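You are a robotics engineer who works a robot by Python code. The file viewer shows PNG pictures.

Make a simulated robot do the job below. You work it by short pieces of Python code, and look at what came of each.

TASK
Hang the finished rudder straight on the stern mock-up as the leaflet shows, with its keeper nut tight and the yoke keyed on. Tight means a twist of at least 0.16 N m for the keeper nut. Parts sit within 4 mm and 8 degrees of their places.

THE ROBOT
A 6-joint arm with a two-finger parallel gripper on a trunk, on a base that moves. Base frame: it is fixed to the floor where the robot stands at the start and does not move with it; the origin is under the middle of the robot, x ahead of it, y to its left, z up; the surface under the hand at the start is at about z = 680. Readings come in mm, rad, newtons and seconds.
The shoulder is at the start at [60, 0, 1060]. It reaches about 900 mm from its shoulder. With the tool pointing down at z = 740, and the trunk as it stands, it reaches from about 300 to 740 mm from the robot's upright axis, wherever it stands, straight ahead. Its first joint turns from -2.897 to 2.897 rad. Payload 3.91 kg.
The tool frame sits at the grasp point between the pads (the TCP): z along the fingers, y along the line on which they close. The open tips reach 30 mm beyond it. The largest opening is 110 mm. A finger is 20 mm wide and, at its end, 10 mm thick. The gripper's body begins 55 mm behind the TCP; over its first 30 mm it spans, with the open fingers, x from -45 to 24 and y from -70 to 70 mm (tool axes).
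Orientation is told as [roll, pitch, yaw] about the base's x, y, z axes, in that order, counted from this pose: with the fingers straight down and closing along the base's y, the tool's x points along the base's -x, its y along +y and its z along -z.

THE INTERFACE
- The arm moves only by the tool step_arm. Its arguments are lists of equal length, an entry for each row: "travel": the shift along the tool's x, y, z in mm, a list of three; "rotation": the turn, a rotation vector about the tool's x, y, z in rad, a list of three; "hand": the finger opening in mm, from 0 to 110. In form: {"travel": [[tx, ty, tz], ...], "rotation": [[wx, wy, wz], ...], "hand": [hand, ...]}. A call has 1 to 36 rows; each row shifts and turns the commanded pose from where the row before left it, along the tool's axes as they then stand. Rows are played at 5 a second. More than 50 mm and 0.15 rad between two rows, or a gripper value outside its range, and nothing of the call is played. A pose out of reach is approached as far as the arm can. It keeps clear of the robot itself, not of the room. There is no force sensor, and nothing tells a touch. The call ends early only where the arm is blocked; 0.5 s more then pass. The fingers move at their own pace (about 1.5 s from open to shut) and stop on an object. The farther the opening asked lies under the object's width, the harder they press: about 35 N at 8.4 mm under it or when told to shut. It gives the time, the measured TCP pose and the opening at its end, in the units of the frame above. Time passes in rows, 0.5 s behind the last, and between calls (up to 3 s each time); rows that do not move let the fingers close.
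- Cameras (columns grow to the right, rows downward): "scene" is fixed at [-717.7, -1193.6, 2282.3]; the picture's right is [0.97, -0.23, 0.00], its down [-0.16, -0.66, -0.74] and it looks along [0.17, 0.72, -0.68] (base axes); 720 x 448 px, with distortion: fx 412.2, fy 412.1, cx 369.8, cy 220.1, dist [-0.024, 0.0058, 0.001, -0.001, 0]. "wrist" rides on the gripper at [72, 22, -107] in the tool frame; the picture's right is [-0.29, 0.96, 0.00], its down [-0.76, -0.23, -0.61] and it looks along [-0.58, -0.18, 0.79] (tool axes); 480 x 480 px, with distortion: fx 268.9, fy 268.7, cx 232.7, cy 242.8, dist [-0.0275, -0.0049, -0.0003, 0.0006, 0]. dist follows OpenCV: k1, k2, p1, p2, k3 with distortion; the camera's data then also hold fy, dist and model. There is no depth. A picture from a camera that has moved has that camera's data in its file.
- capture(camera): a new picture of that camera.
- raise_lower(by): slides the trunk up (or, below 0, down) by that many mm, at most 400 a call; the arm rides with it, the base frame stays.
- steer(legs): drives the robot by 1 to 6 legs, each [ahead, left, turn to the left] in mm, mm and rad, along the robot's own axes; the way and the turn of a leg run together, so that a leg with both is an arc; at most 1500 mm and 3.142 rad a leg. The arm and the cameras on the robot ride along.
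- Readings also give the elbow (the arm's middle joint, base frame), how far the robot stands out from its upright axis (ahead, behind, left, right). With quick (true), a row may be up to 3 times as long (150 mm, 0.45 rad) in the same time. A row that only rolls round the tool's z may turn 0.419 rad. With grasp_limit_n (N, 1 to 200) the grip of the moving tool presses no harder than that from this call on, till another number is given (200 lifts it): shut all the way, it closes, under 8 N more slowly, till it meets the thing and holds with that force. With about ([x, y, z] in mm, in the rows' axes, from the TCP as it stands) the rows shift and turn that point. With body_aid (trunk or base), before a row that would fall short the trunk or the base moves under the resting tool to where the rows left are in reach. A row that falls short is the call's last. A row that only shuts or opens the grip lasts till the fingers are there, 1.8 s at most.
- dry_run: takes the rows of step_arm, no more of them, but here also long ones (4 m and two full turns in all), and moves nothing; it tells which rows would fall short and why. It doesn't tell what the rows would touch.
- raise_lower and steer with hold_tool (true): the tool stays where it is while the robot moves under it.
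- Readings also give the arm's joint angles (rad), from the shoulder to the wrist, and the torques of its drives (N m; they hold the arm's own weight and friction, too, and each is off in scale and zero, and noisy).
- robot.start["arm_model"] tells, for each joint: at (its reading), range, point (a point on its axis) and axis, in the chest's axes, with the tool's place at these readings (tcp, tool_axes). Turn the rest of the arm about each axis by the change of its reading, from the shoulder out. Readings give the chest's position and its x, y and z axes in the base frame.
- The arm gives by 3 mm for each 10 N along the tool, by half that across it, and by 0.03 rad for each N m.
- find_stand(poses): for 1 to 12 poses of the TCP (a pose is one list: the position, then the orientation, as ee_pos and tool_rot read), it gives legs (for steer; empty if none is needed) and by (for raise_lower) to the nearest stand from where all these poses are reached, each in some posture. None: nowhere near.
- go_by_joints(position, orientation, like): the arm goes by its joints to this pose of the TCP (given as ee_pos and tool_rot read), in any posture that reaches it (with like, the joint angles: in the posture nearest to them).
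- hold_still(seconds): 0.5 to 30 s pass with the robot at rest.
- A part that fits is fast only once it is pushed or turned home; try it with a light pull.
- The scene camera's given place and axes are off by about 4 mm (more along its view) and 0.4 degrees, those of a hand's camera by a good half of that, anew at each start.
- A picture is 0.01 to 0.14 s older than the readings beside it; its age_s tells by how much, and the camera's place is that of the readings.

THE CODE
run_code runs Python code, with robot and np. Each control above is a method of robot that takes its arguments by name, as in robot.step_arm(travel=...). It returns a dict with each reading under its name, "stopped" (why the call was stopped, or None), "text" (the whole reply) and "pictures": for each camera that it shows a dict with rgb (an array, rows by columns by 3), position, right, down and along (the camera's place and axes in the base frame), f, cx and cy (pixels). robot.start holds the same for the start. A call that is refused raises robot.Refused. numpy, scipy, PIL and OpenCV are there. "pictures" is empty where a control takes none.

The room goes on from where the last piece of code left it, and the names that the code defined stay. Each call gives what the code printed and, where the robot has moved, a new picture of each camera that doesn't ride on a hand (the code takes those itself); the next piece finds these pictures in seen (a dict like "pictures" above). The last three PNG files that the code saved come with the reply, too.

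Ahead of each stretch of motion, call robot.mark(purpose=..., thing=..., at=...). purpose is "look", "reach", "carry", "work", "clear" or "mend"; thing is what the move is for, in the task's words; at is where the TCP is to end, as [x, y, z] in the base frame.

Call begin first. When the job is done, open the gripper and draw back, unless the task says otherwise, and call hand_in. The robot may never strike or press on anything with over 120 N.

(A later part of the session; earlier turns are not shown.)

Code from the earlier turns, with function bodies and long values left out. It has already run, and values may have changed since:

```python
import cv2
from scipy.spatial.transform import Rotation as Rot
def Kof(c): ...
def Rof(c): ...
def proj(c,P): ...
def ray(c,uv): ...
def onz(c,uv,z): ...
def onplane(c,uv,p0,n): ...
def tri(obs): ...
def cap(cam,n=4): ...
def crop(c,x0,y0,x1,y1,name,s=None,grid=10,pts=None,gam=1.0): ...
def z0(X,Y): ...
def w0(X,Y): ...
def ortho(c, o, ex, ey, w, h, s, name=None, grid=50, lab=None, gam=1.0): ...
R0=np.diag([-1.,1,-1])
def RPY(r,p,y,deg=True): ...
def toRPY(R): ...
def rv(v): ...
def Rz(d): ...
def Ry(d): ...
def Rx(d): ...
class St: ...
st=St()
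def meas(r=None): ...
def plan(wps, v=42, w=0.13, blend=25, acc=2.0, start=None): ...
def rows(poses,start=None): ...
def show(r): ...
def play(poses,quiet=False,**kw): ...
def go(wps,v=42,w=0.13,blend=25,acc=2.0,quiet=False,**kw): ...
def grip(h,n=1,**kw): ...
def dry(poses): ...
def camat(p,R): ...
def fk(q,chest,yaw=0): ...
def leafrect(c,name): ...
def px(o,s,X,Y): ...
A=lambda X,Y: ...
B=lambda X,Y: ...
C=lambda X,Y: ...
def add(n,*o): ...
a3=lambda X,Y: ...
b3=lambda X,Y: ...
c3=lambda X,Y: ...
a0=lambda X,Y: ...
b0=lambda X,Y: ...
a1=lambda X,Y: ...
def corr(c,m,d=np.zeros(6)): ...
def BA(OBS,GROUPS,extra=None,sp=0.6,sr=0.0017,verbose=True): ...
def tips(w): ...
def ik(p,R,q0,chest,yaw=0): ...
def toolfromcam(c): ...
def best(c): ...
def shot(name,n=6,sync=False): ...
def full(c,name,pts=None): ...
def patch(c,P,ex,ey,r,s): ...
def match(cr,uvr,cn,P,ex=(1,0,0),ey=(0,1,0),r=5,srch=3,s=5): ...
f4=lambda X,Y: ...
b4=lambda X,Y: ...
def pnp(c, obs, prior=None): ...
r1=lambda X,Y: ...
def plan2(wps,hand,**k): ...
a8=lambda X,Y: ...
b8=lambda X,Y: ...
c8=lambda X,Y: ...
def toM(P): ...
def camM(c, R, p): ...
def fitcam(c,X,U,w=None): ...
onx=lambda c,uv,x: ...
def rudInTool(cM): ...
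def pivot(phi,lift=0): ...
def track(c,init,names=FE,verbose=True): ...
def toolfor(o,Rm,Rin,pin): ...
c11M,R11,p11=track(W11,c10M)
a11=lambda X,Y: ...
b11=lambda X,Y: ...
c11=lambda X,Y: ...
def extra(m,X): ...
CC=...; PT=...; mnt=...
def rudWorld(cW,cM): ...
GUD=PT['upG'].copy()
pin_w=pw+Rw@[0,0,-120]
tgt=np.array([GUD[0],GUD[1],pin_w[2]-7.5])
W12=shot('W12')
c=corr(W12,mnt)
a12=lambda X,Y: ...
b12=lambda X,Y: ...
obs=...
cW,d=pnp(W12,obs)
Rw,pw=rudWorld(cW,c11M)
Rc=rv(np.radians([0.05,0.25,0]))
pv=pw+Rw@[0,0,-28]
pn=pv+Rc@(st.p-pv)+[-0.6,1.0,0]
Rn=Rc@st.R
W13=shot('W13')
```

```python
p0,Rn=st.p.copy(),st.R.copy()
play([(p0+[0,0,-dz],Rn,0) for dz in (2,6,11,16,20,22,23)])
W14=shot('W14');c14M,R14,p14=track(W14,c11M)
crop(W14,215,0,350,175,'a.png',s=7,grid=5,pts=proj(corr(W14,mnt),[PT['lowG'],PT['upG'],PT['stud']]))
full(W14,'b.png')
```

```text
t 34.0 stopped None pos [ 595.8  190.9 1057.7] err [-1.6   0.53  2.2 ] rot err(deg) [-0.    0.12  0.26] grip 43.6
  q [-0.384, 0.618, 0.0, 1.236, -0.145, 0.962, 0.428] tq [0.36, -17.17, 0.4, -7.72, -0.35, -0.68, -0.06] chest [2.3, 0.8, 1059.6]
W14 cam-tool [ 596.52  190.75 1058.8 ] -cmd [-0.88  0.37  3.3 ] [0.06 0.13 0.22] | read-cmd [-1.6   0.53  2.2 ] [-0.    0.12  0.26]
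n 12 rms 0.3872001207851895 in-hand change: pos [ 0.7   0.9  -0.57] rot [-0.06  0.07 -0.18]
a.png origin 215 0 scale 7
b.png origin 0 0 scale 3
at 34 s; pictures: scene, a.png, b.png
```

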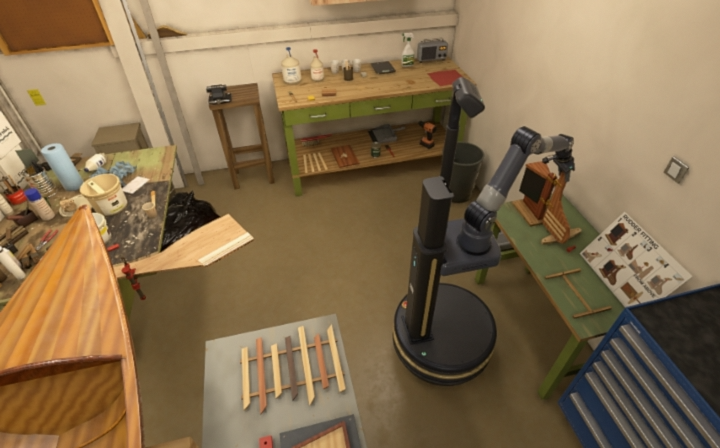

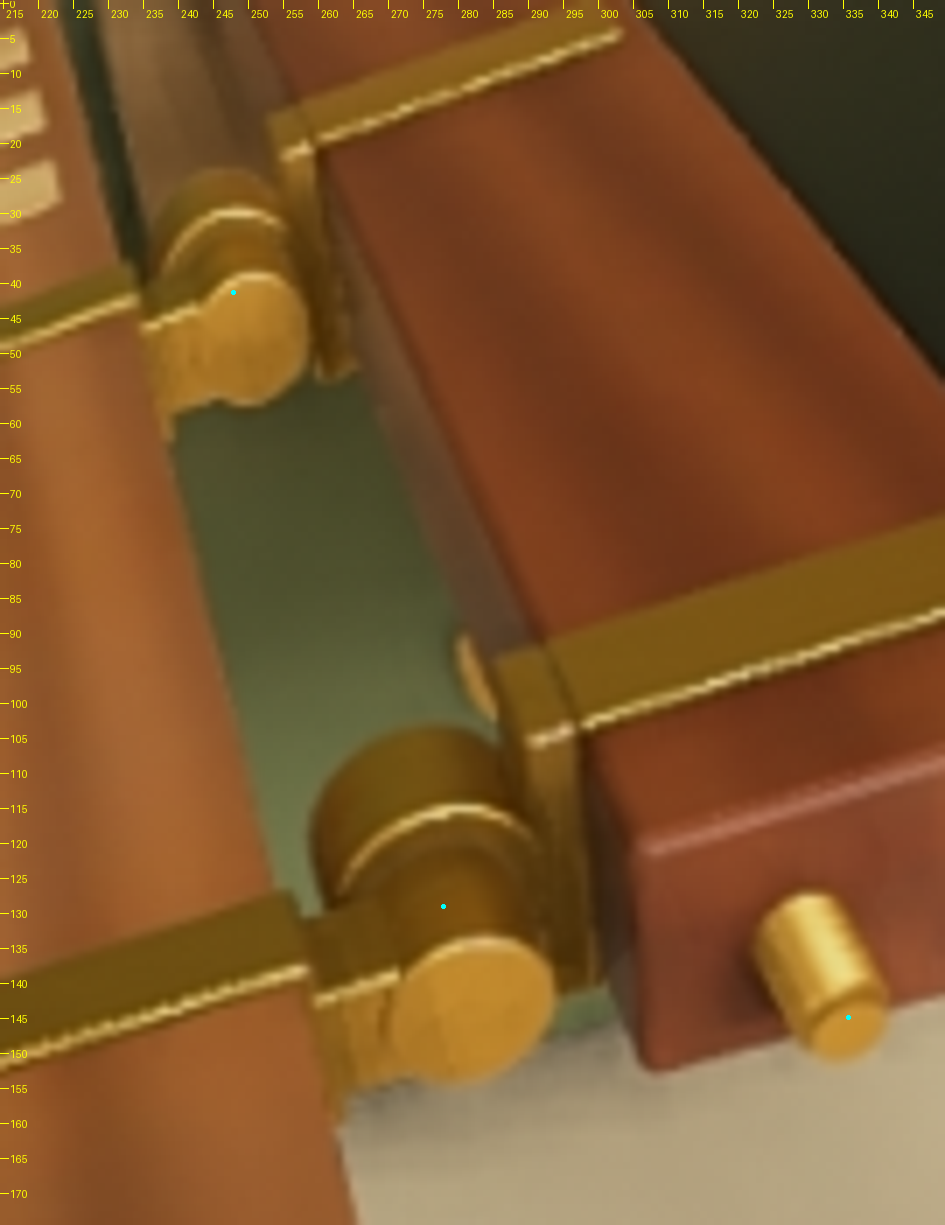

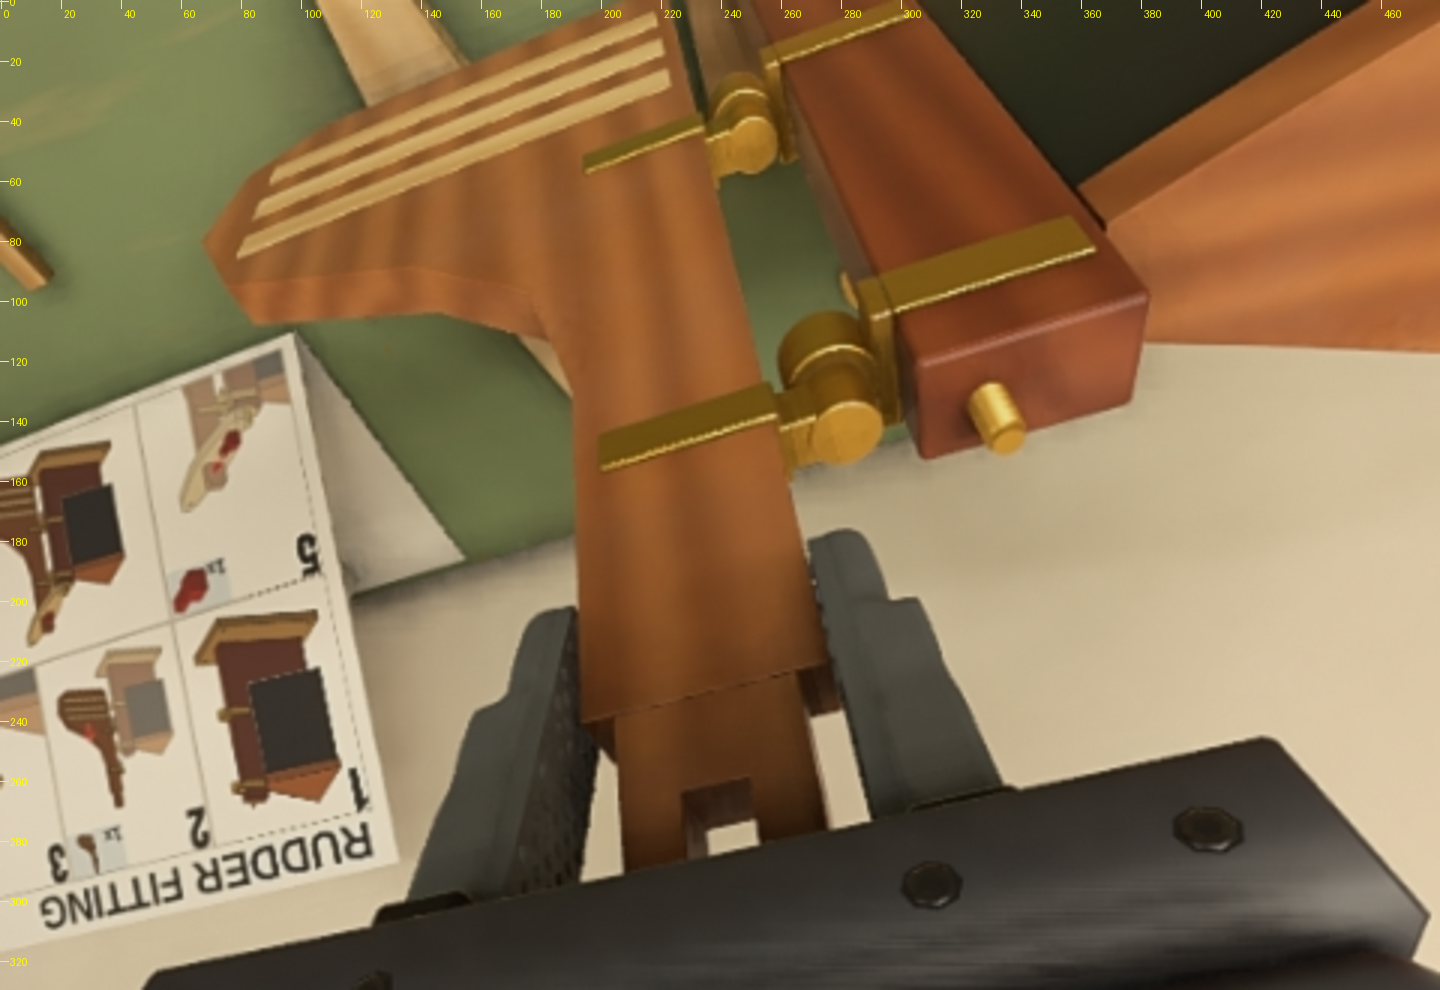

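```python
a14=lambda X,Y:px((215,0),7,X,Y);f14=lambda X,Y:px((0,0),3,X,Y)
obs=[(PT['stud'],a14(843,1025)),(PT['ptAN'],a14(641,850)),(PT['ptAF'],a14(648,1078)),(PT['ptFN'],f14(1151,294)),(PT['ptFF'],f14(1131,403))]
cW,d=pnp(W14,obs);Rw,pw=rudWorld(cW,c11M);print('origin',pw,np.degrees(Rot.from_matrix(Rw).as_rotvec()))
S1=cap('scene',10)
pp,RR,pts=fk(st.r['joint angles'],np.array(st.r['chest position']))
print(pts,st.r['stands out'],st.r['trunk travel left (down, up)'])
crop(S1,430,120,610,290,'a.png',s=7,pts=proj(S1,np.r_[pts,[pp]]),gam=.7)
crop(S1,380,220,640,410,'b.png',s=5,gam=.6,pts=proj(S1,[[296,0,0],[0,-296,0],[430,390,0],[430,-410,0],[386,440,680],[392,-468,680],[626,0,0],[626,0,250]]))
```

```text
origin [602.47 227.32 982.1 ] [0.32 0.17 1.25]
[[  62.      0.6   894.1 ]
 [  62.02    0.54 1059.8 ]
 [ 120.59   24.23 1148.87]
 [ 234.77   70.25 1373.95]
 [ 322.69  105.86 1315.09]
 [ 526.18  188.08 1251.34]
 [ 550.16  188.91 1185.58]] [618.0, 296.0, 296.0, 296.0] [-500.0, 90.0]
a.png origin 430 120 scale 7
b.png origin 380 220 scale 5
at 34 s; pictures: a.png, b.png
```

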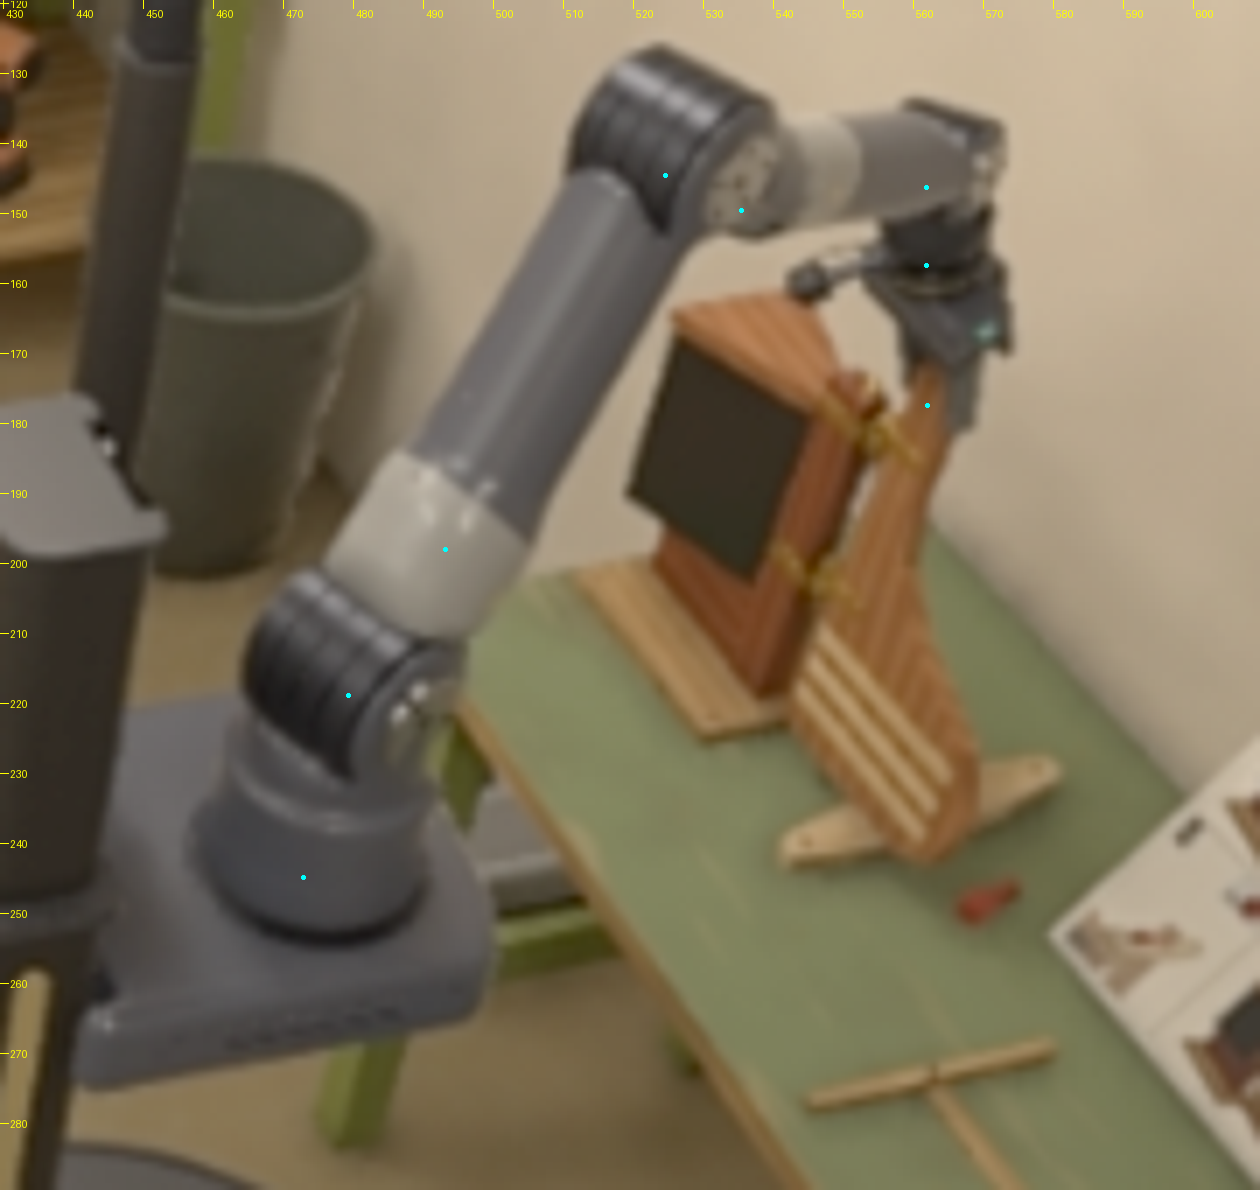

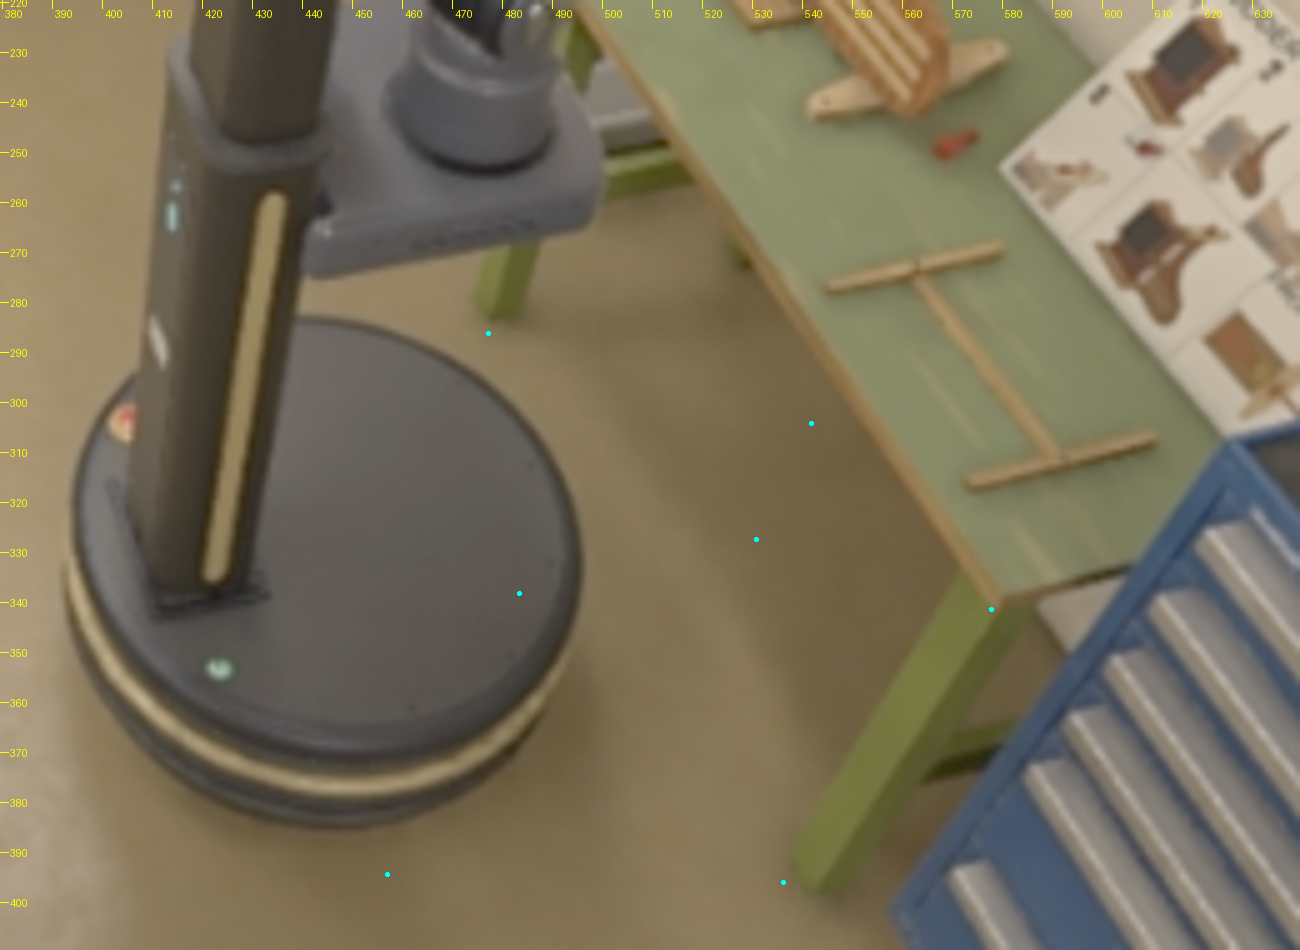

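```python
from scipy.spatial import cKDTree
from matplotlib.path import Path as MPath
```

```text
Traceback (most recent call last):
  File "code34", line 3, in <module>
    from matplotlib.path import Path as MPath
ModuleNotFoundError: No module named 'matplotlib'
at 34 s; pictures: none, as the robot has not moved
```

```python
RW=Rz(1.05);OW=np.array([603.25,227.3,981.0])
outline=np.array([[-14.3,76],[-20.4,76],[-20.4,123],[-25,128],[-47,128],[-51.8,123],[-51.8,76],[-57.6,76],[-58,-20],[-70,-70],[-110,-109],[-189,-148],[-215,-198],[-205,-249],[-171,-271],[-30,-271],[-14.3,-258]])
pts=[]
for i in range(len(outline)):
    a,b=outline[i],outline[(i+1)%len(outline)]
    for t in np.linspace(0,1,int(np.linalg.norm(b-a)/3)+2):
        for x in (-8,0,8): pts.append([x,*(a+(b-a)*t)])
for y in np.arange(-215,-14,8):
    for z in np.arange(-271,128,8):
        if cv2.pointPolygonTest(outline.astype(np.float32),(float(y),float(z)),False)>0: pts+= [[-8,y,z],[8,y,z]]
RUDP=np.array(pts)@RW.T+OW
pts=[]
for y in np.arange(-10,215,6):
    hw=12.5 if y<58 else 12.5+(y-58)*0.4;top=15.5 if y<60 else -3
    for z in list(np.arange(-280,top,8))+[top]:
        h=hw if z>-150 else 12.5
        if y>14 or -16<z: pts+=[[-h,y,z],[h,y,z]]
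    for x in np.arange(-hw,hw,6): pts.append([x,y,top])
pts.append([0,28,29])
MOCP=np.array(pts)@RW.T+OW
OBST=np.r_[RUDP,MOCP]
def segd(P,a,b):
    d=b-a;t=np.clip((P-a)@d/(d@d),0,1);return np.linalg.norm(P-a-t[:,None]*d,axis=1)
def boxd(P,p,R,l,h):
    Q=(P-p)@R;return np.linalg.norm(np.maximum(np.maximum(np.array(l)-Q,Q-np.array(h)),0),axis=1)
def handclear(p,R,w,O):
    return dict(body=boxd(O,p,R,[-45,-70,-110],[24,70,-55]).min(),cam=np.linalg.norm(O-(p+R@[80,24,-118]),axis=1).min()-28,
      fing=min(min(boxd(O,p,R,[-10,min(s*w/2,s*(w/2+t)),-55],[10,max(s*w/2,s*(w/2+t)),z]).min() for t,z in ((10,30),(18,5))) for s in(1,-1)))
def armclear(q,chest,O=None,w=50,yaw=0):
    O=OBST if O is None else O
    p,R,J=fk(q,chest,yaw)
    n=np.cross(J[3]-J[1],[0,0,1]);n/=np.linalg.norm(n)
    d=dict(up=segd(O,J[1],J[3]).min()-44,elb=segd(O,J[3]-25*n,J[3]+25*n).min()-60,f0=segd(O,J[3],J[4]).min()-42,fore=segd(O,J[4],J[5]).min()-39,wr=np.linalg.norm(O-J[5],axis=1).min()-60,hand=segd(O,J[5],p-R[:,2]*120).min()-45)
    d.update(handclear(p,R,w,O))
    d['wall']=876-max(J[5][0]+60,max((p+R@c)[0] for c in [[24,70,-55],[24,-70,-55],[-45,70,-55],[-45,-70,-55],[100,24,-118]]))
    return d
NUT=np.array([759,303,692.])
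res=[]
for bx in (0,80,150,220,280,340):
  for by in (-60,0,50):
    best_=None
    for hz in (1060,1150):
      for tilt in (0,15,30,45):
        for az in ([-90] if tilt==0 else [-120,-90,-60,90]):
          u=np.array([np.cos(np.radians(az)),np.sin(np.radians(az)),0])
          R=Rz(az+180)@Ry(-tilt)@R0;p=NUT-20*R[:,2];chest=np.array([bx,by,hz])
          q,e=ik(p,R,[-.4,.9,0,1.3,0,1.0,0],chest)
          if e>1: continue
          d=armclear(q,chest);k=min(d,key=d.get)
          if d[k]>8: print(bx,by,hz,'tilt',tilt,'az',az,k,round(d[k]),q)
```

```text
80 0 1060 tilt 45 az -90 fore 9 [-0.23  1.67  0.    0.45  0.92  1.04 -1.84]
150 -60 1060 tilt 45 az -90 fore 35 [-0.36  1.53  0.    0.8   1.09  0.84 -1.99]
150 -60 1150 tilt 45 az -90 fore 35 [-0.36  1.78  0.    0.55  1.09  0.84 -1.99]
150 0 1060 tilt 45 az -90 elb 16 [-0.26  1.5   0.    0.9   1.1   0.88 -2.11]
150 0 1150 tilt 45 az -90 elb 14 [-0.26  1.74  0.    0.67  1.11  0.87 -2.12]
220 -60 1060 tilt 30 az -90 f0 8 [-0.48  1.36  0.    1.09  0.87  0.62 -1.8 ]
220 -60 1060 tilt 45 az -90 elb 24 [-0.4   1.42  0.    1.12  1.31  0.74 -2.26]
220 -60 1150 tilt 30 az -90 f0 10 [-0.48  1.59  0.    0.92  0.93  0.59 -1.87]
220 -60 1150 tilt 45 az -90 elb 24 [-0.4   1.65  0.    0.92  1.35  0.73 -2.3 ]
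220 0 1060 tilt 45 az -90 elb 11 [-0.29  1.39  0.    1.21  1.3   0.78 -2.36]
220 0 1150 tilt 45 az -90 elb 13 [-0.29  1.63  0.    1.01  1.34  0.77 -2.42]
220 50 1150 tilt 15 az 90 elb 11 [-0.58  1.58  0.    0.81 -0.28  0.91  2.34]
220 50 1150 tilt 45 az -90 elb 10 [-0.19  1.61  0.    1.07  1.3   0.8  -2.49]
280 -60 1060 tilt 30 az -90 f0 21 [-0.54  1.29  0.    1.31  1.09  0.51 -2.  ]
280 -60 1060 tilt 45 az -90 elb 33 [-0.45  1.36  0.    1.34  1.53  0.69 -2.49]
280 -60 1150 tilt 15 az -60 f0 11 [-0.61  1.54  0.    0.94  0.42  0.69 -1.81]
280 -60 1150 tilt 30 az -90 f0 26 [-0.54  1.52  0.    1.15  1.2   0.48 -2.12]
280 -60 1150 tilt 45 az -90 elb 37 [-0.45  1.59  0.    1.15 -1.55 -0.69  0.58]
280 0 1060 tilt 30 az -90 f0 16 [-0.43  1.26  0.    1.42  1.15  0.52 -2.18]
280 0 1060 tilt 45 az -90 elb 32 [-0.33  1.34  0.    1.43  1.5   0.73 -2.59]
280 0 1150 tilt 0 az -90 f0 9 [-0.63  1.47  0.    1.09 -0.    0.58 -0.94]
280 0 1150 tilt 15 az -90 f0 14 [-0.53  1.46  0.    1.21  0.6   0.41 -1.59]
280 0 1150 tilt 15 az -60 f0 24 [-0.51  1.49  0.    1.09  0.46  0.62 -1.97]
280 0 1150 tilt 15 az 90 f0 16 [-0.71  1.55  0.    0.9  -0.26  0.88  2.47]
280 0 1150 tilt 30 az -90 f0 28 [-0.43  1.49  0.    1.26  1.28  0.5  -2.33]
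280 0 1150 tilt 45 az -90 elb 42 [-0.33  1.57  0.    1.24 -1.58 -0.73  0.47]
280 50 1060 tilt 15 az -60 f0 16 [-0.42  1.24  0.    1.33  0.44  0.65 -2.03]
280 50 1060 tilt 15 az 90 up 25 [-0.64  1.28  0.    1.2  -0.28  0.84  2.42]
280 50 1060 tilt 30 az -90 f0 18 [-0.32  1.24  0.    1.49  1.17  0.54 -2.31]
280 50 1060 tilt 45 az -90 elb 36 [-0.22  1.33  0.    1.48  1.44  0.77 -2.65]
280 50 1150 tilt 0 az -90 f0 27 [-0.54  1.44  0.    1.21 -0.    0.49 -1.03]
280 50 1150 tilt 15 az -120 f0 12 [-0.48  1.42  0.    1.38  0.86  0.18 -1.41]
280 50 1150 tilt 15 az -90 f0 24 [-0.44  1.43  0.    1.3   0.69  0.38 -1.78]
280 50 1150 tilt 15 az -60 wall 28 [-0.42  1.46  0.    1.18  0.49  0.58 -2.09]
280 50 1150 tilt 15 az 90 fore 40 [-0.64  1.5   0.    1.05 -0.3   0.77  2.45]
280 50 1150 tilt 30 az -90 f0 34 [-0.32  1.48  0.    1.33  1.29  0.52 -2.45]
280 50 1150 tilt 30 az 90 fore 11 [-0.72  1.61  0.    0.84 -0.44  1.1   2.57]
280 50 1150 tilt 45 az -90 wall 47 [-0.22  1.57  0.    1.29 -1.64 -0.76  0.41]
340 -60 1060 tilt 15 az -90 f0 18 [-0.7   1.21  0.    1.41  0.53  0.4  -1.35]
340 -60 1060 tilt 15 az -60 wall 28 [-0.68  1.25  0.    1.3   0.47  0.6  -1.8 ]
340 -60 1060 tilt 30 az -90 f0 39 [-0.61  1.24  0.    1.5   1.39  0.43 -2.26]
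340 -60 1060 tilt 45 az -90 wall 47 [-0.52  1.32  0.    1.53  1.78  0.68 -2.73]
340 -60 1150 tilt 0 az -90 f0 21 [-0.79  1.47  0.    1.12 -0.    0.56 -0.78]
340 -60 1150 tilt 15 az -120 f0 15 [-0.76  1.43  0.    1.33  0.5   0.15 -0.78]
340 -60 1150 tilt 15 az -90 f0 32 [-0.7   1.44  0.    1.27  0.66  0.33 -1.48]
340 -60 1150 tilt 15 az -60 wall 28 [-0.68  1.47  0.    1.16  0.52  0.54 -1.87]
340 -60 1150 tilt 15 az 90 f0 14 [-0.86  1.55  0.    0.9  -0.22  0.9   2.59]
340 -60 1150 tilt 30 az -120 f0 11 [-0.72  1.46  0.    1.46 -0.54 -0.32  0.23]
340 -60 1150 tilt 30 az -90 wall 47 [-0.61  1.48  0.    1.34  1.56  0.42 -2.45]
340 -60 1150 tilt 45 az -90 wall 47 [-0.52  1.56  0.    1.35 -1.3  -0.69  0.33]
340 0 1060 tilt 0 az -90 f0 22 [-0.7   1.19  0.    1.42 -0.    0.53 -0.87]
340 0 1060 tilt 15 az -120 f0 12 [-0.65  1.16  0.    1.61  0.66  0.16 -1.03]
340 0 1060 tilt 15 az -90 f0 28 [-0.6   1.18  0.    1.54  0.68  0.35 -1.61]
340 0 1060 tilt 15 az -60 wall 28 [-0.58  1.2   0.    1.44  0.52  0.55 -1.97]
340 0 1060 tilt 15 az 90 up 14 [-0.79  1.26  0.    1.26 -0.25  0.83  2.55]
340 0 1060 tilt 30 az -120 f0 10 [-0.6   1.19  0.    1.74 -0.69 -0.35  0.26]
340 0 1060 tilt 30 az -90 f0 44 [-0.49  1.21  0.    1.61  1.46  0.46 -2.47]
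340 0 1060 tilt 45 az -90 wall 47 [-0.38  1.3   0.    1.62  1.73  0.73 -2.83]
340 0 1150 tilt 0 az -90 f0 41 [-0.7   1.42  0.    1.28 -0.    0.44 -0.87]
340 0 1150 tilt 15 az -120 f0 31 [-0.65  1.4   0.    1.47  1.26  0.1  -1.64]
340 0 1150 tilt 15 az -90 f0 46 [-0.6   1.41  0.    1.4   0.89  0.28 -1.82]
340 0 1150 tilt 15 az -60 wall 28 [-0.58  1.44  0.    1.3   0.6   0.47 -2.07]
340 0 1150 tilt 15 az 90 up 42 [-0.79  1.48  0.    1.11 -0.27  0.75  2.58]
340 0 1150 tilt 30 az -120 f0 27 [-0.6   1.45  0.    1.58 -0.56 -0.42  0.12]
340 0 1150 tilt 30 az -90 wall 47 [-0.49  1.46  0.    1.45  1.63  0.46 -2.66]
340 0 1150 tilt 30 az 90 up 14 [-0.86  1.6   0.    0.87 -0.37  1.11  2.67]
340 0 1150 tilt 45 az -90 wall 47 [-0.38  1.55  0.    1.43 -1.35 -0.74  0.22]
340 50 1060 tilt 0 az -90 up 25 [-0.61  1.16  0.    1.54 -0.    0.45 -0.96]
340 50 1060 tilt 15 az -120 f0 24 [-0.55  1.14  0.    1.71  1.09  0.14 -1.57]
340 50 1060 tilt 15 az -90 up 29 [-0.5   1.15  0.    1.63  0.81  0.32 -1.84]
340 50 1060 tilt 15 az -60 up 24 [-0.48  1.18  0.    1.53  0.56  0.51 -2.11]
340 50 1060 tilt 15 az 90 up 17 [-0.71  1.22  0.    1.39 -0.3   0.73  2.53]
340 50 1060 tilt 30 az -120 f0 22 [-0.47  1.19  0.    1.82 -0.73 -0.42  0.18]
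340 50 1060 tilt 30 az -90 up 31 [-0.37  1.2   0.    1.68  1.47  0.49 -2.61]
340 50 1060 tilt 45 az -90 up 36 [-0.26  1.3   0.    1.67  1.65  0.76 -2.89]
340 50 1150 tilt 0 az -90 wall 47 [-0.61  1.4   0.    1.4  -0.    0.35 -0.96]
340 50 1150 tilt 15 az -120 cam 42 [-0.55  1.39  0.    1.56  1.88  0.13 -2.36]
340 50 1150 tilt 15 az -90 wall 47 [-0.5   1.4   0.    1.49  1.07  0.26 -2.12]
340 50 1150 tilt 15 az -60 wall 28 [-0.48  1.42  0.    1.39  0.66  0.43 -2.23]
340 50 1150 tilt 15 az 90 wall 47 [-0.71  1.45  0.    1.25 -0.33  0.65  2.57]
340 50 1150 tilt 30 az -120 cam 29 [-0.47  1.45  0.    1.65 -0.61 -0.49  0.04]
340 50 1150 tilt 30 az -90 wall 47 [-0.37  1.45  0.    1.52 -1.5  -0.49  0.35]
340 50 1150 tilt 30 az 90 fore 26 [-0.79  1.55  0.    1.05 -0.43  0.98  2.69]
340 50 1150 tilt 45 az -90 wall 47 [-0.26  1.55  0.    1.48 -1.43 -0.76  0.16]
at 34 s; pictures: none, as the robot has not moved
```

```python
Rn_=Rz(135)@R0
pb=np.array([419,268,1085.])
robot.mark(purpose='clear',thing='rudder',at=pb.tolist())
p0,Rc0=st.p.copy(),st.R.copy()
P=[(p0+[0,0,1.5],Rc0,66)]+plan2([(p0+[-45,0,45],Rc0,None,22),(p0+[-110,10,50],Rz(25)@Ry(8)@Rc0),(pb,Rn_)],66,blend=25,w=.14,start=(p0+[0,0,1.5],Rc0,66))
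P=[(p0,Rc0,66)]+P
print(len(P));dry(P)
for p,R,h in P: print(p.round(0),{k:round(v) for k,v in handclear(p,R,h,OBST).items()})
```

```text
24
every row is in reach
[ 597.  190. 1056.] {'body': 4, 'cam': 91, 'fing': 10}
[ 597.  190. 1057.] {'body': 6, 'cam': 91, 'fing': 10}
[ 592.  190. 1062.] {'body': 12, 'cam': 97, 'fing': 11}
[ 580.  190. 1074.] {'body': 28, 'cam': 113, 'fing': 11}
[ 564.  190. 1089.] {'body': 47, 'cam': 133, 'fing': 18}
[ 541.  192. 1101.] {'body': 66, 'cam': 159, 'fing': 36}
[ 522.  195. 1103.] {'body': 73, 'cam': 177, 'fing': 50}
[ 503.  198. 1104.] {'body': 79, 'cam': 193, 'fing': 64}
[ 487.  201. 1105.] {'body': 81, 'cam': 204, 'fing': 75}
[ 482.  206. 1104.] {'body': 76, 'cam': 205, 'fing': 77}
[ 477.  211. 1102.] {'body': 75, 'cam': 204, 'fing': 77}
[ 472.  216. 1101.] {'body': 75, 'cam': 202, 'fing': 78}
[ 467.  220. 1099.] {'body': 77, 'cam': 198, 'fing': 80}
[ 462.  225. 1098.] {'body': 82, 'cam': 194, 'fing': 83}
[ 458.  230. 1097.] {'body': 87, 'cam': 189, 'fing': 88}
[ 453.  235. 1095.] {'body': 90, 'cam': 183, 'fing': 94}
[ 448.  239. 1094.] {'body': 91, 'cam': 177, 'fing': 99}
[ 443.  244. 1092.] {'body': 94, 'cam': 170, 'fing': 106}
[ 438.  249. 1091.] {'body': 101, 'cam': 163, 'fing': 115}
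[ 433.  254. 1089.] {'body': 110, 'cam': 156, 'fing': 125}
[ 429.  258. 1088.] {'body': 121, 'cam': 149, 'fing': 134}
[ 424.  263. 1086.] {'body': 134, 'cam': 143, 'fing': 139}
[ 420.  267. 1085.] {'body': 145, 'cam': 140, 'fing': 142}
[ 419.  268. 1085.] {'body': 149, 'cam': 138, 'fing': 143}
at 34 s; pictures: scene
```

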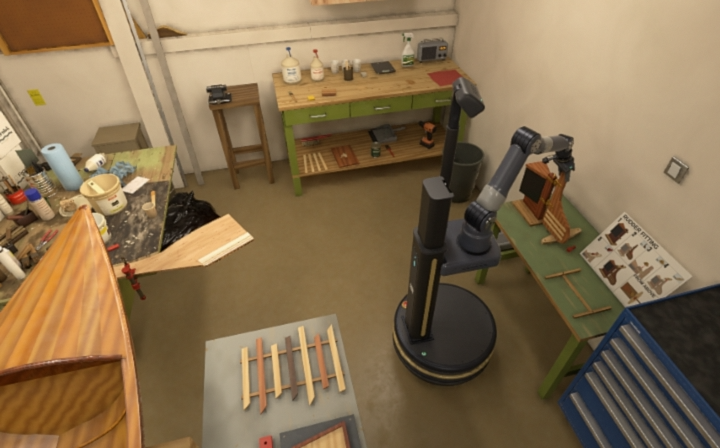

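```python
play(P)
robot.mark(purpose='reach',thing='keeper nut',at=[759,303,715])
pm=meas()[0]
r=robot.raise_lower(by=90);st.r=r;print(r['text'])
st.p=st.p+[0,0,90];show(r)
W15=shot('W15');full(W15,'a.png')
S1=cap('scene',6);crop(S1,490,130,620,290,'b.png',s=7,gam=.7)
```

```text
t 39.7 stopped None pos [ 416.2  266.9 1087.6] err [-2.8 -1.1  2.6] rot err(deg) [-0.04  0.28  0.33] grip 65.8
  q [-0.642, 0.435, 0.0, 1.377, 0.003, 1.332, -1.721] tq [-0.71, -13.94, 0.53, -6.18, -0.05, 0.01, 0.1] chest [2.1, 0.9, 1059.5]
t: 41.3
ee_pos: [416.7, 268.1, 1176.5]
tool_rot: [0.004, -0.003, 2.36]
grip_width: 65.8
joint angles: [-0.642, 0.436, 0.0, 1.377, 0.003, 1.332, -1.721]
joint torques: [-0.18, -14.0, 0.38, -6.55, -0.13, 0.16, 0.05]
elbow: [162.6, 74.1, 1492.4]
trunk travel left (down, up): [-590.0, 0.0]
robot x, y, heading: [3.6, -2.2, 0.0]
stands out: [473.0, 296.0, 325.0, 296.0]
chest position: [2.6, 2.6, 1150.0]
chest axes: [[1.0, 0.0, -0.0005], [0.0, 1.0, -0.001], [0.0005, 0.001, 1.0]]
t 41.3 stopped None pos [ 416.7  268.1 1176.5] err [-2.3  0.1  1.5] rot err(deg) [-0.04  0.28  0.22] grip 65.8
  q [-0.642, 0.436, 0.0, 1.377, 0.003, 1.332, -1.721] tq [-0.18, -14.0, 0.38, -6.55, -0.13, 0.16, 0.05] chest [2.6, 2.6, 1150.0]
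W15 cam-tool [ 416.2   266.27 1176.87] -cmd [-2.8  -1.73  1.87] [0.12 0.37 0.35] | read-cmd [-2.3  0.1  1.5] [-0.04  0.28  0.22]
a.png origin 0 0 scale 3
b.png origin 490 130 scale 7
at 41 s; pictures: scene, a.png, b.png
```

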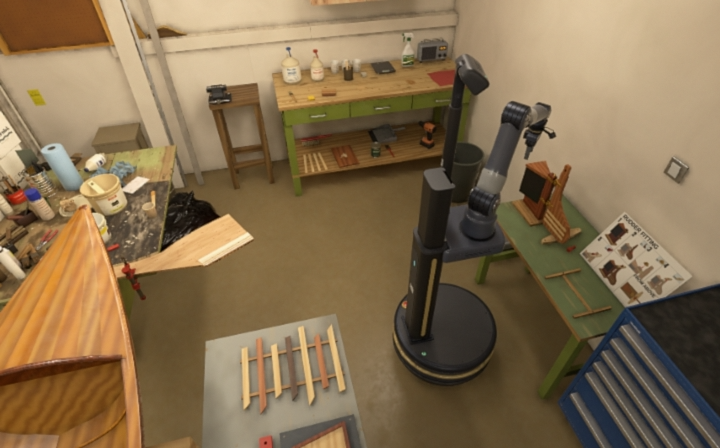

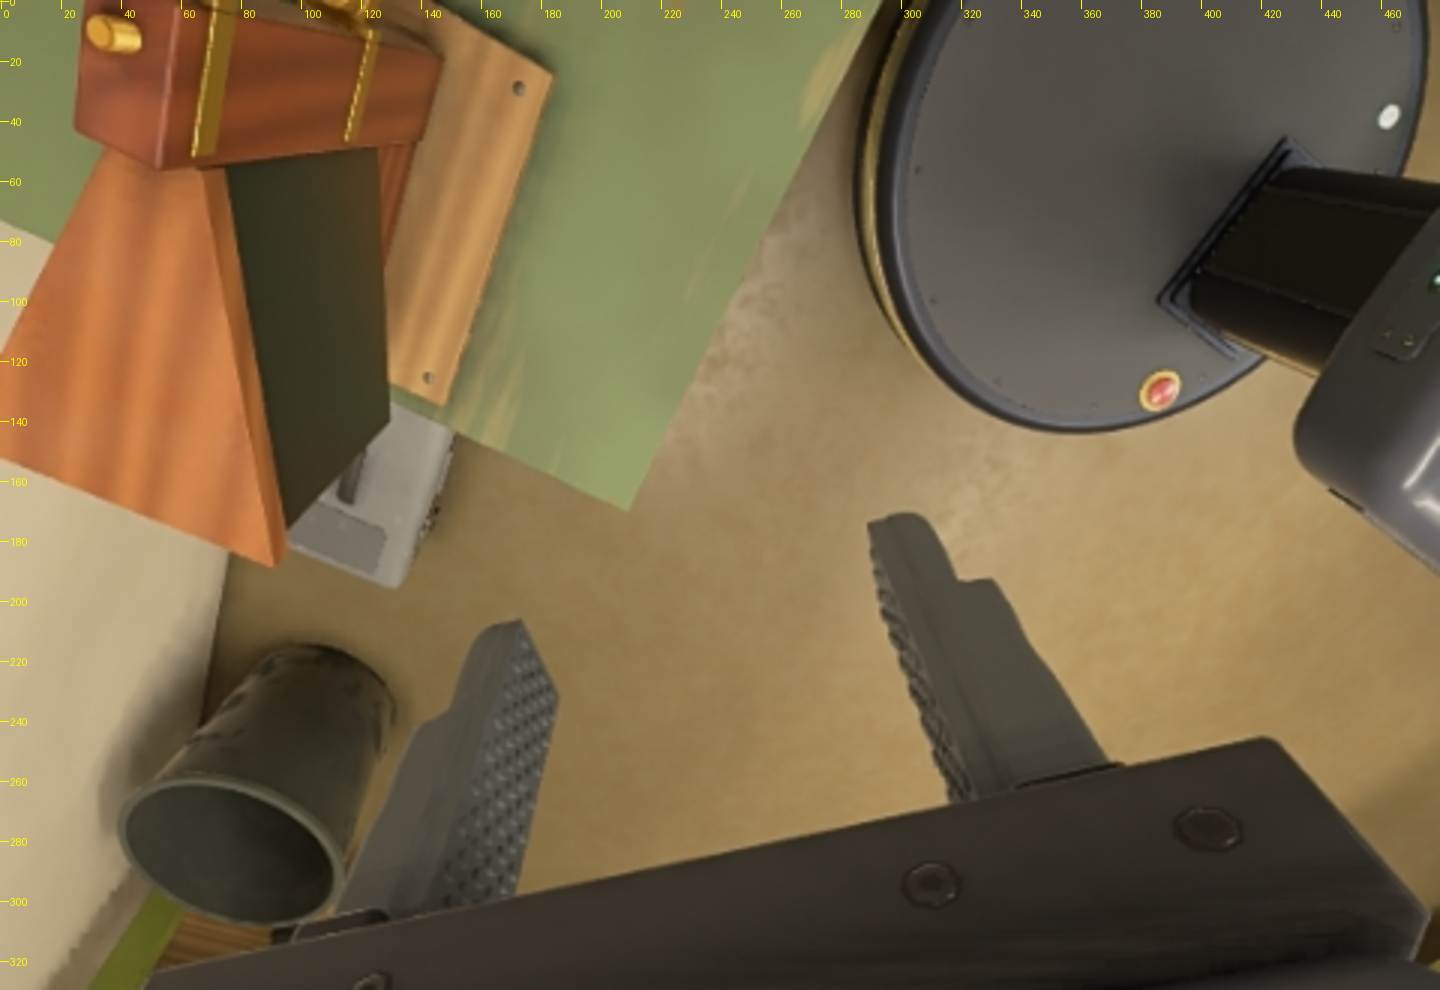

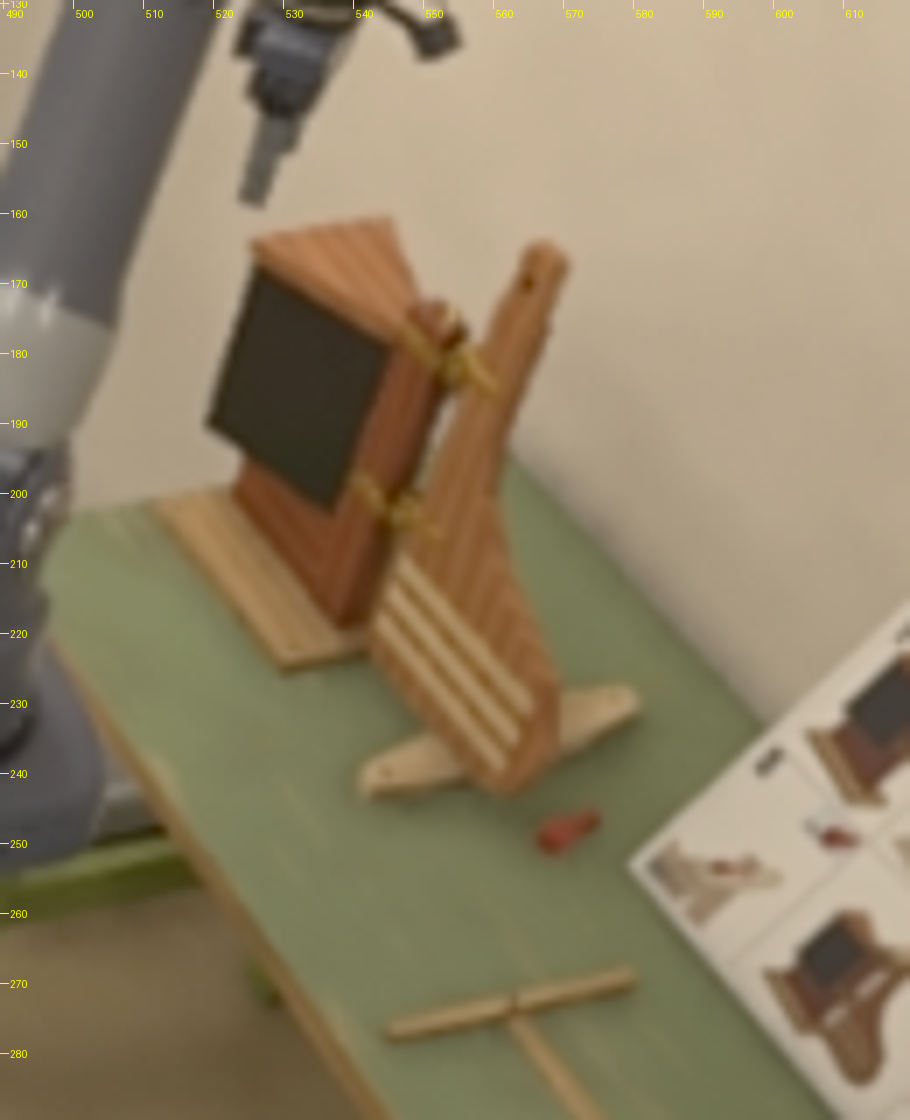

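```python
for uv in [(887,57),(888,72),(414,236),(407,234)]: print('leg',onz(CC['W0'],w0(*uv),0))
off=np.array(proj(S1,[[603.3,255.5,1009.8],[533.6,220.3,699]]))-np.array([[554,173],[530,224]]);print('scene offset',off)
sc=lambda X,Y:np.array(px((380,220),5,X,Y))+[-2,2.5]
print('legs scene',[onz(S1,sc(*a),0).round(0) for a in [(478,300),(490,322),(522,318),(790,862),(812,897),(845,885)]])
print('base top',[onz(S1,sc(*a),z).round(0) for z in (200,250) for a in [(582,560),(72,510)]])
print('platform',[onz(S1,sc(*a),z).round(0) for z in (830,870) for a in [(600,180),(570,110),(320,225)]])
print('column',[onz(corr(W15,mnt),px((0,0),3,*a),z).round(0) for z in (200,250) for a in [(1157,298),(1287,137),(905,150)]])
ch2=np.array([342,28,1150.]);q=np.array([-.6,.44,0,1.38,0,1.33,-1.72])
for z in (1175,1000,900,800,715):
    q,e=ik(np.array([759,303,z]),Rn_,q,ch2);print(z,q,e<1,{k:round(v) for k,v in armclear(q,ch2).items()})
for yw in (138,90,42):
    q,e=ik(np.array([603,255,1033]),Rz(yw)@R0,q,ch2);print(yw,q,e<1,{k:round(v) for k,v in armclear(q,ch2,RUDP,w=42).items()})
```

```text
leg [415.35 379.98   0.  ]
leg [434.59 380.46   0.  ]
leg [ 433.84 -399.52    0.  ]
leg [ 427.5  -409.52    0.  ]
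scene offset [[-0.79  4.53]
 [-0.97  3.66]]
legs scene [array([417., 432.,   0.]), array([417., 391.,   0.]), array([464., 387.,   0.]), array([ 431., -401.,    0.]), array([ 434., -443.,    0.]), array([ 478., -440.,    0.])]
base top [array([278., -94., 200.]), array([-276.,  108.,  200.]), array([ 254., -120.,  250.]), array([-286.,   77.,  250.])]
platform [array([177., -52., 830.]), array([190.,  40., 830.]), array([-103.,  -43.,  830.]), array([152., -83., 870.]), array([165.,   6., 870.]), array([-120.,  -75.,  870.])]
column [array([-128.,   86.,  200.]), array([-132., -107.,  200.]), array([234., 115., 200.]), array([-101.,   91.,  250.]), array([-105.,  -93.,  250.]), array([244., 119., 250.])]
1175 [-0.66  0.45  0.    1.36 -0.    1.33 -1.7 ] True {'up': 200, 'elb': 339, 'f0': 285, 'fore': 267, 'wr': 264, 'hand': 213, 'body': 160, 'cam': 236, 'fing': 145, 'wall': 51}
1000 [-0.66  0.71  0.    1.57 -0.    0.87 -1.7 ] True {'up': 180, 'elb': 278, 'f0': 202, 'fore': 150, 'wr': 143, 'hand': 132, 'body': 86, 'cam': 161, 'fing': 103, 'wall': 51}
900 [-0.66  0.93  0.    1.57 -0.    0.64 -1.7 ] True {'up': 150, 'elb': 223, 'f0': 142, 'fore': 102, 'wr': 116, 'hand': 90, 'body': 59, 'cam': 156, 'fing': 102, 'wall': 51}
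800 [-0.66  1.18  0.    1.49 -0.    0.47 -1.7 ] True {'up': 106, 'elb': 155, 'f0': 82, 'fore': 73, 'wr': 72, 'hand': 84, 'body': 59, 'cam': 156, 'fing': 102, 'wall': 51}
715 [-0.66  1.4   0.    1.36 -0.    0.38 -1.7 ] True {'up': 59, 'elb': 96, 'f0': 53, 'fore': 56, 'wr': 69, 'hand': 84, 'body': 60, 'cam': 156, 'fing': 107, 'wall': 51}
138 [-0.85  0.34  0.    2.04 -0.    0.76 -1.56] True {'up': 204, 'elb': 361, 'f0': 272, 'fore': 100, 'wr': 79, 'hand': 24, 'body': 3, 'cam': 26, 'fing': 13, 'wall': 208}
90 [-0.85  0.35  0.    2.04 -0.    0.76 -0.72] True {'up': 204, 'elb': 361, 'f0': 272, 'fore': 100, 'wr': 79, 'hand': 24, 'body': 24, 'cam': 18, 'fing': 34, 'wall': 203}
42 [-0.85  0.35  0.    2.04 -0.    0.76  0.11] True {'up': 204, 'elb': 361, 'f0': 272, 'fore': 100, 'wr': 79, 'hand': 24, 'body': 2, 'cam': 54, 'fing': 12, 'wall': 193}
at 41 s; pictures: none, as the robot has not moved
```

```python
pm,Rm=meas()
r=robot.steer(legs=[[340,25,0]]);st.r=r;print(r['text'])
p2,R2=meas()
# carry the commanded pose along with the base
st.p=st.p+(p2-pm);dy=toRPY(R2)[2]-toRPY(Rm)[2];st.R=rv([0,0,dy])@st.R
W16=shot('W16');full(W16,'a.png',proj(corr(W16,mnt),[PT[k] for k in ['nut','stud','plateF','tabcorner','screwF','ptFF','ptAF']]))
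```

```text
t: 43.6
ee_pos: [762.0, 287.8, 1178.4]
tool_rot: [0.002, -0.004, 2.355]
grip_width: 65.8
joint angles: [-0.642, 0.433, 0.0, 1.379, 0.003, 1.333, -1.719]
joint torques: [0.42, -12.95, 0.54, -6.36, -0.09, 0.08, 0.01]
elbow: [505.2, 98.4, 1495.0]
trunk travel left (down, up): [-590.0, 0.0]
robot x, y, heading: [345.3, 24.0, -0.005]
stands out: [472.0, 296.0, 325.0, 296.0]
chest position: [345.4, 25.0, 1149.5]
chest axes: [[1.0, -0.006, -0.0001], [0.006, 1.0, -0.0009], [0.0001, 0.0009, 1.0]]
W16 cam-tool [ 761.7   288.55 1177.62] -cmd [-2.6   0.85  0.72] [0.06 0.23 0.33] | read-cmd [-2.3  0.1  1.5] [0.08 0.24 0.22]
a.png origin 0 0 scale 3
at 44 s; pictures: scene, a.png
```

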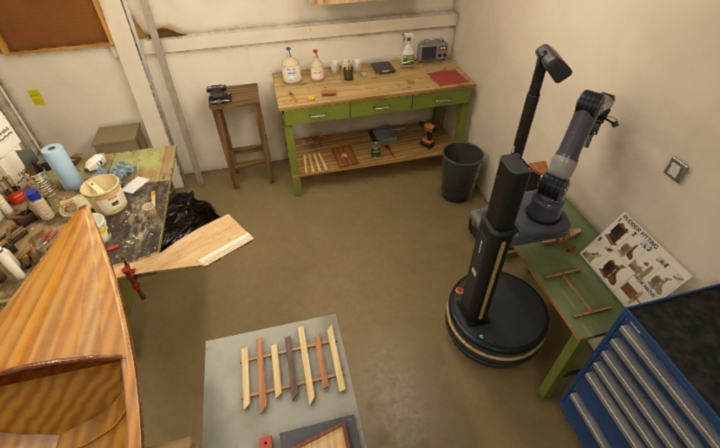

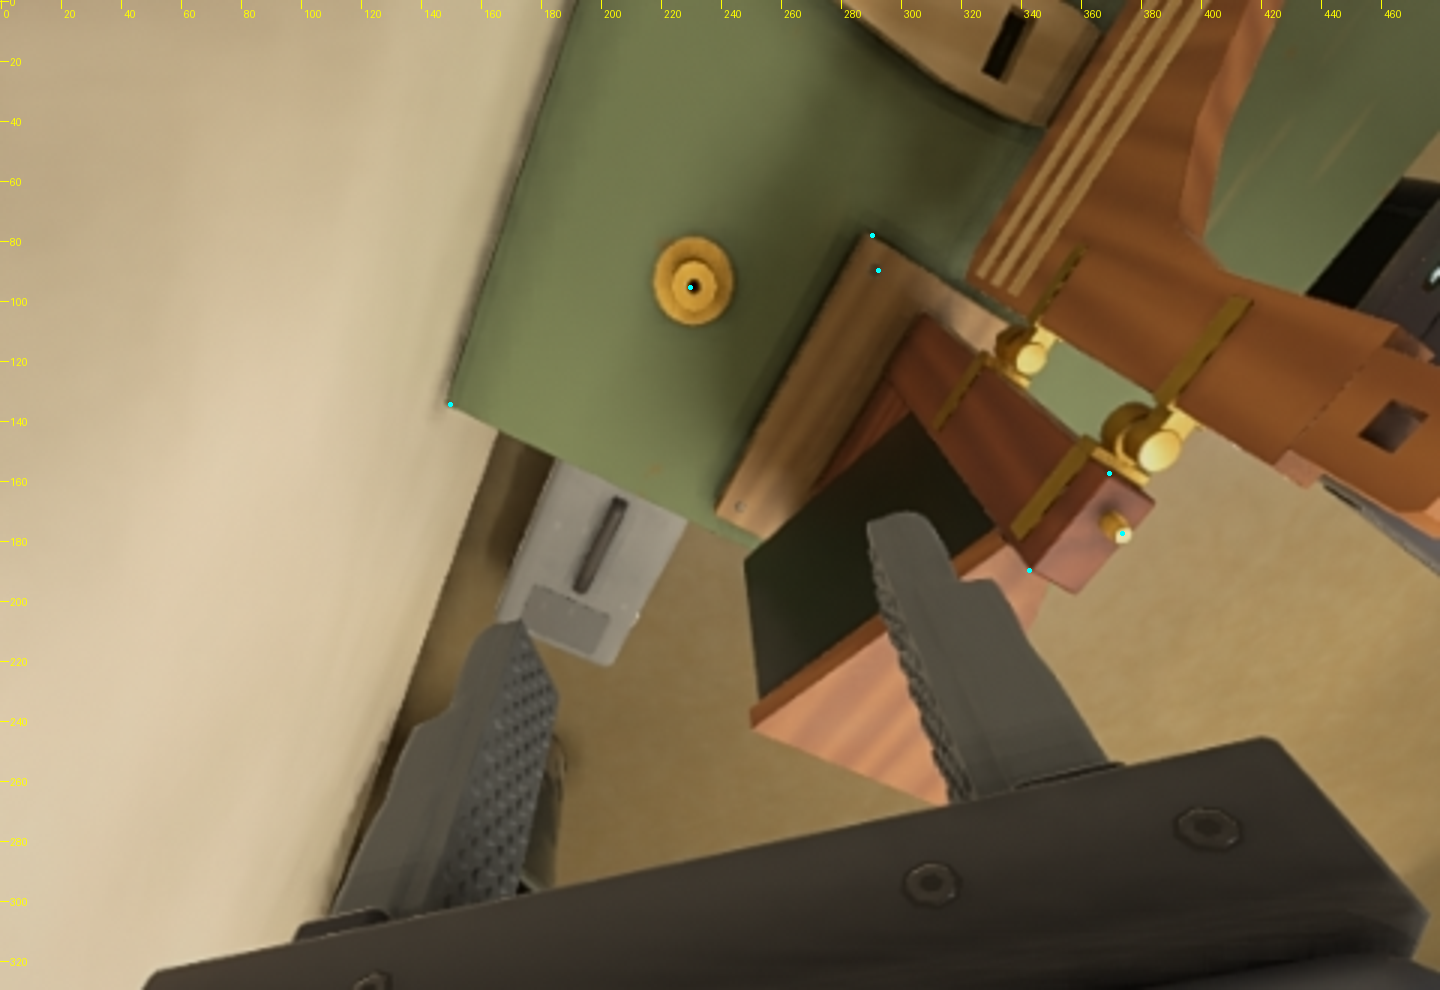

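```python
crop(W16,205,65,305,125,'a.png',s=12,grid=5)
crop(W16,330,130,440,205,'b.png',s=11,grid=5)
crop(W16,265,0,375,55,'c.png',s=11,grid=5,gam=.7)
```

```text
a.png origin 205 65 scale 12
b.png origin 330 130 scale 11
c.png origin 265 0 scale 11
at 44 s; pictures: a.png, b.png, c.png
```

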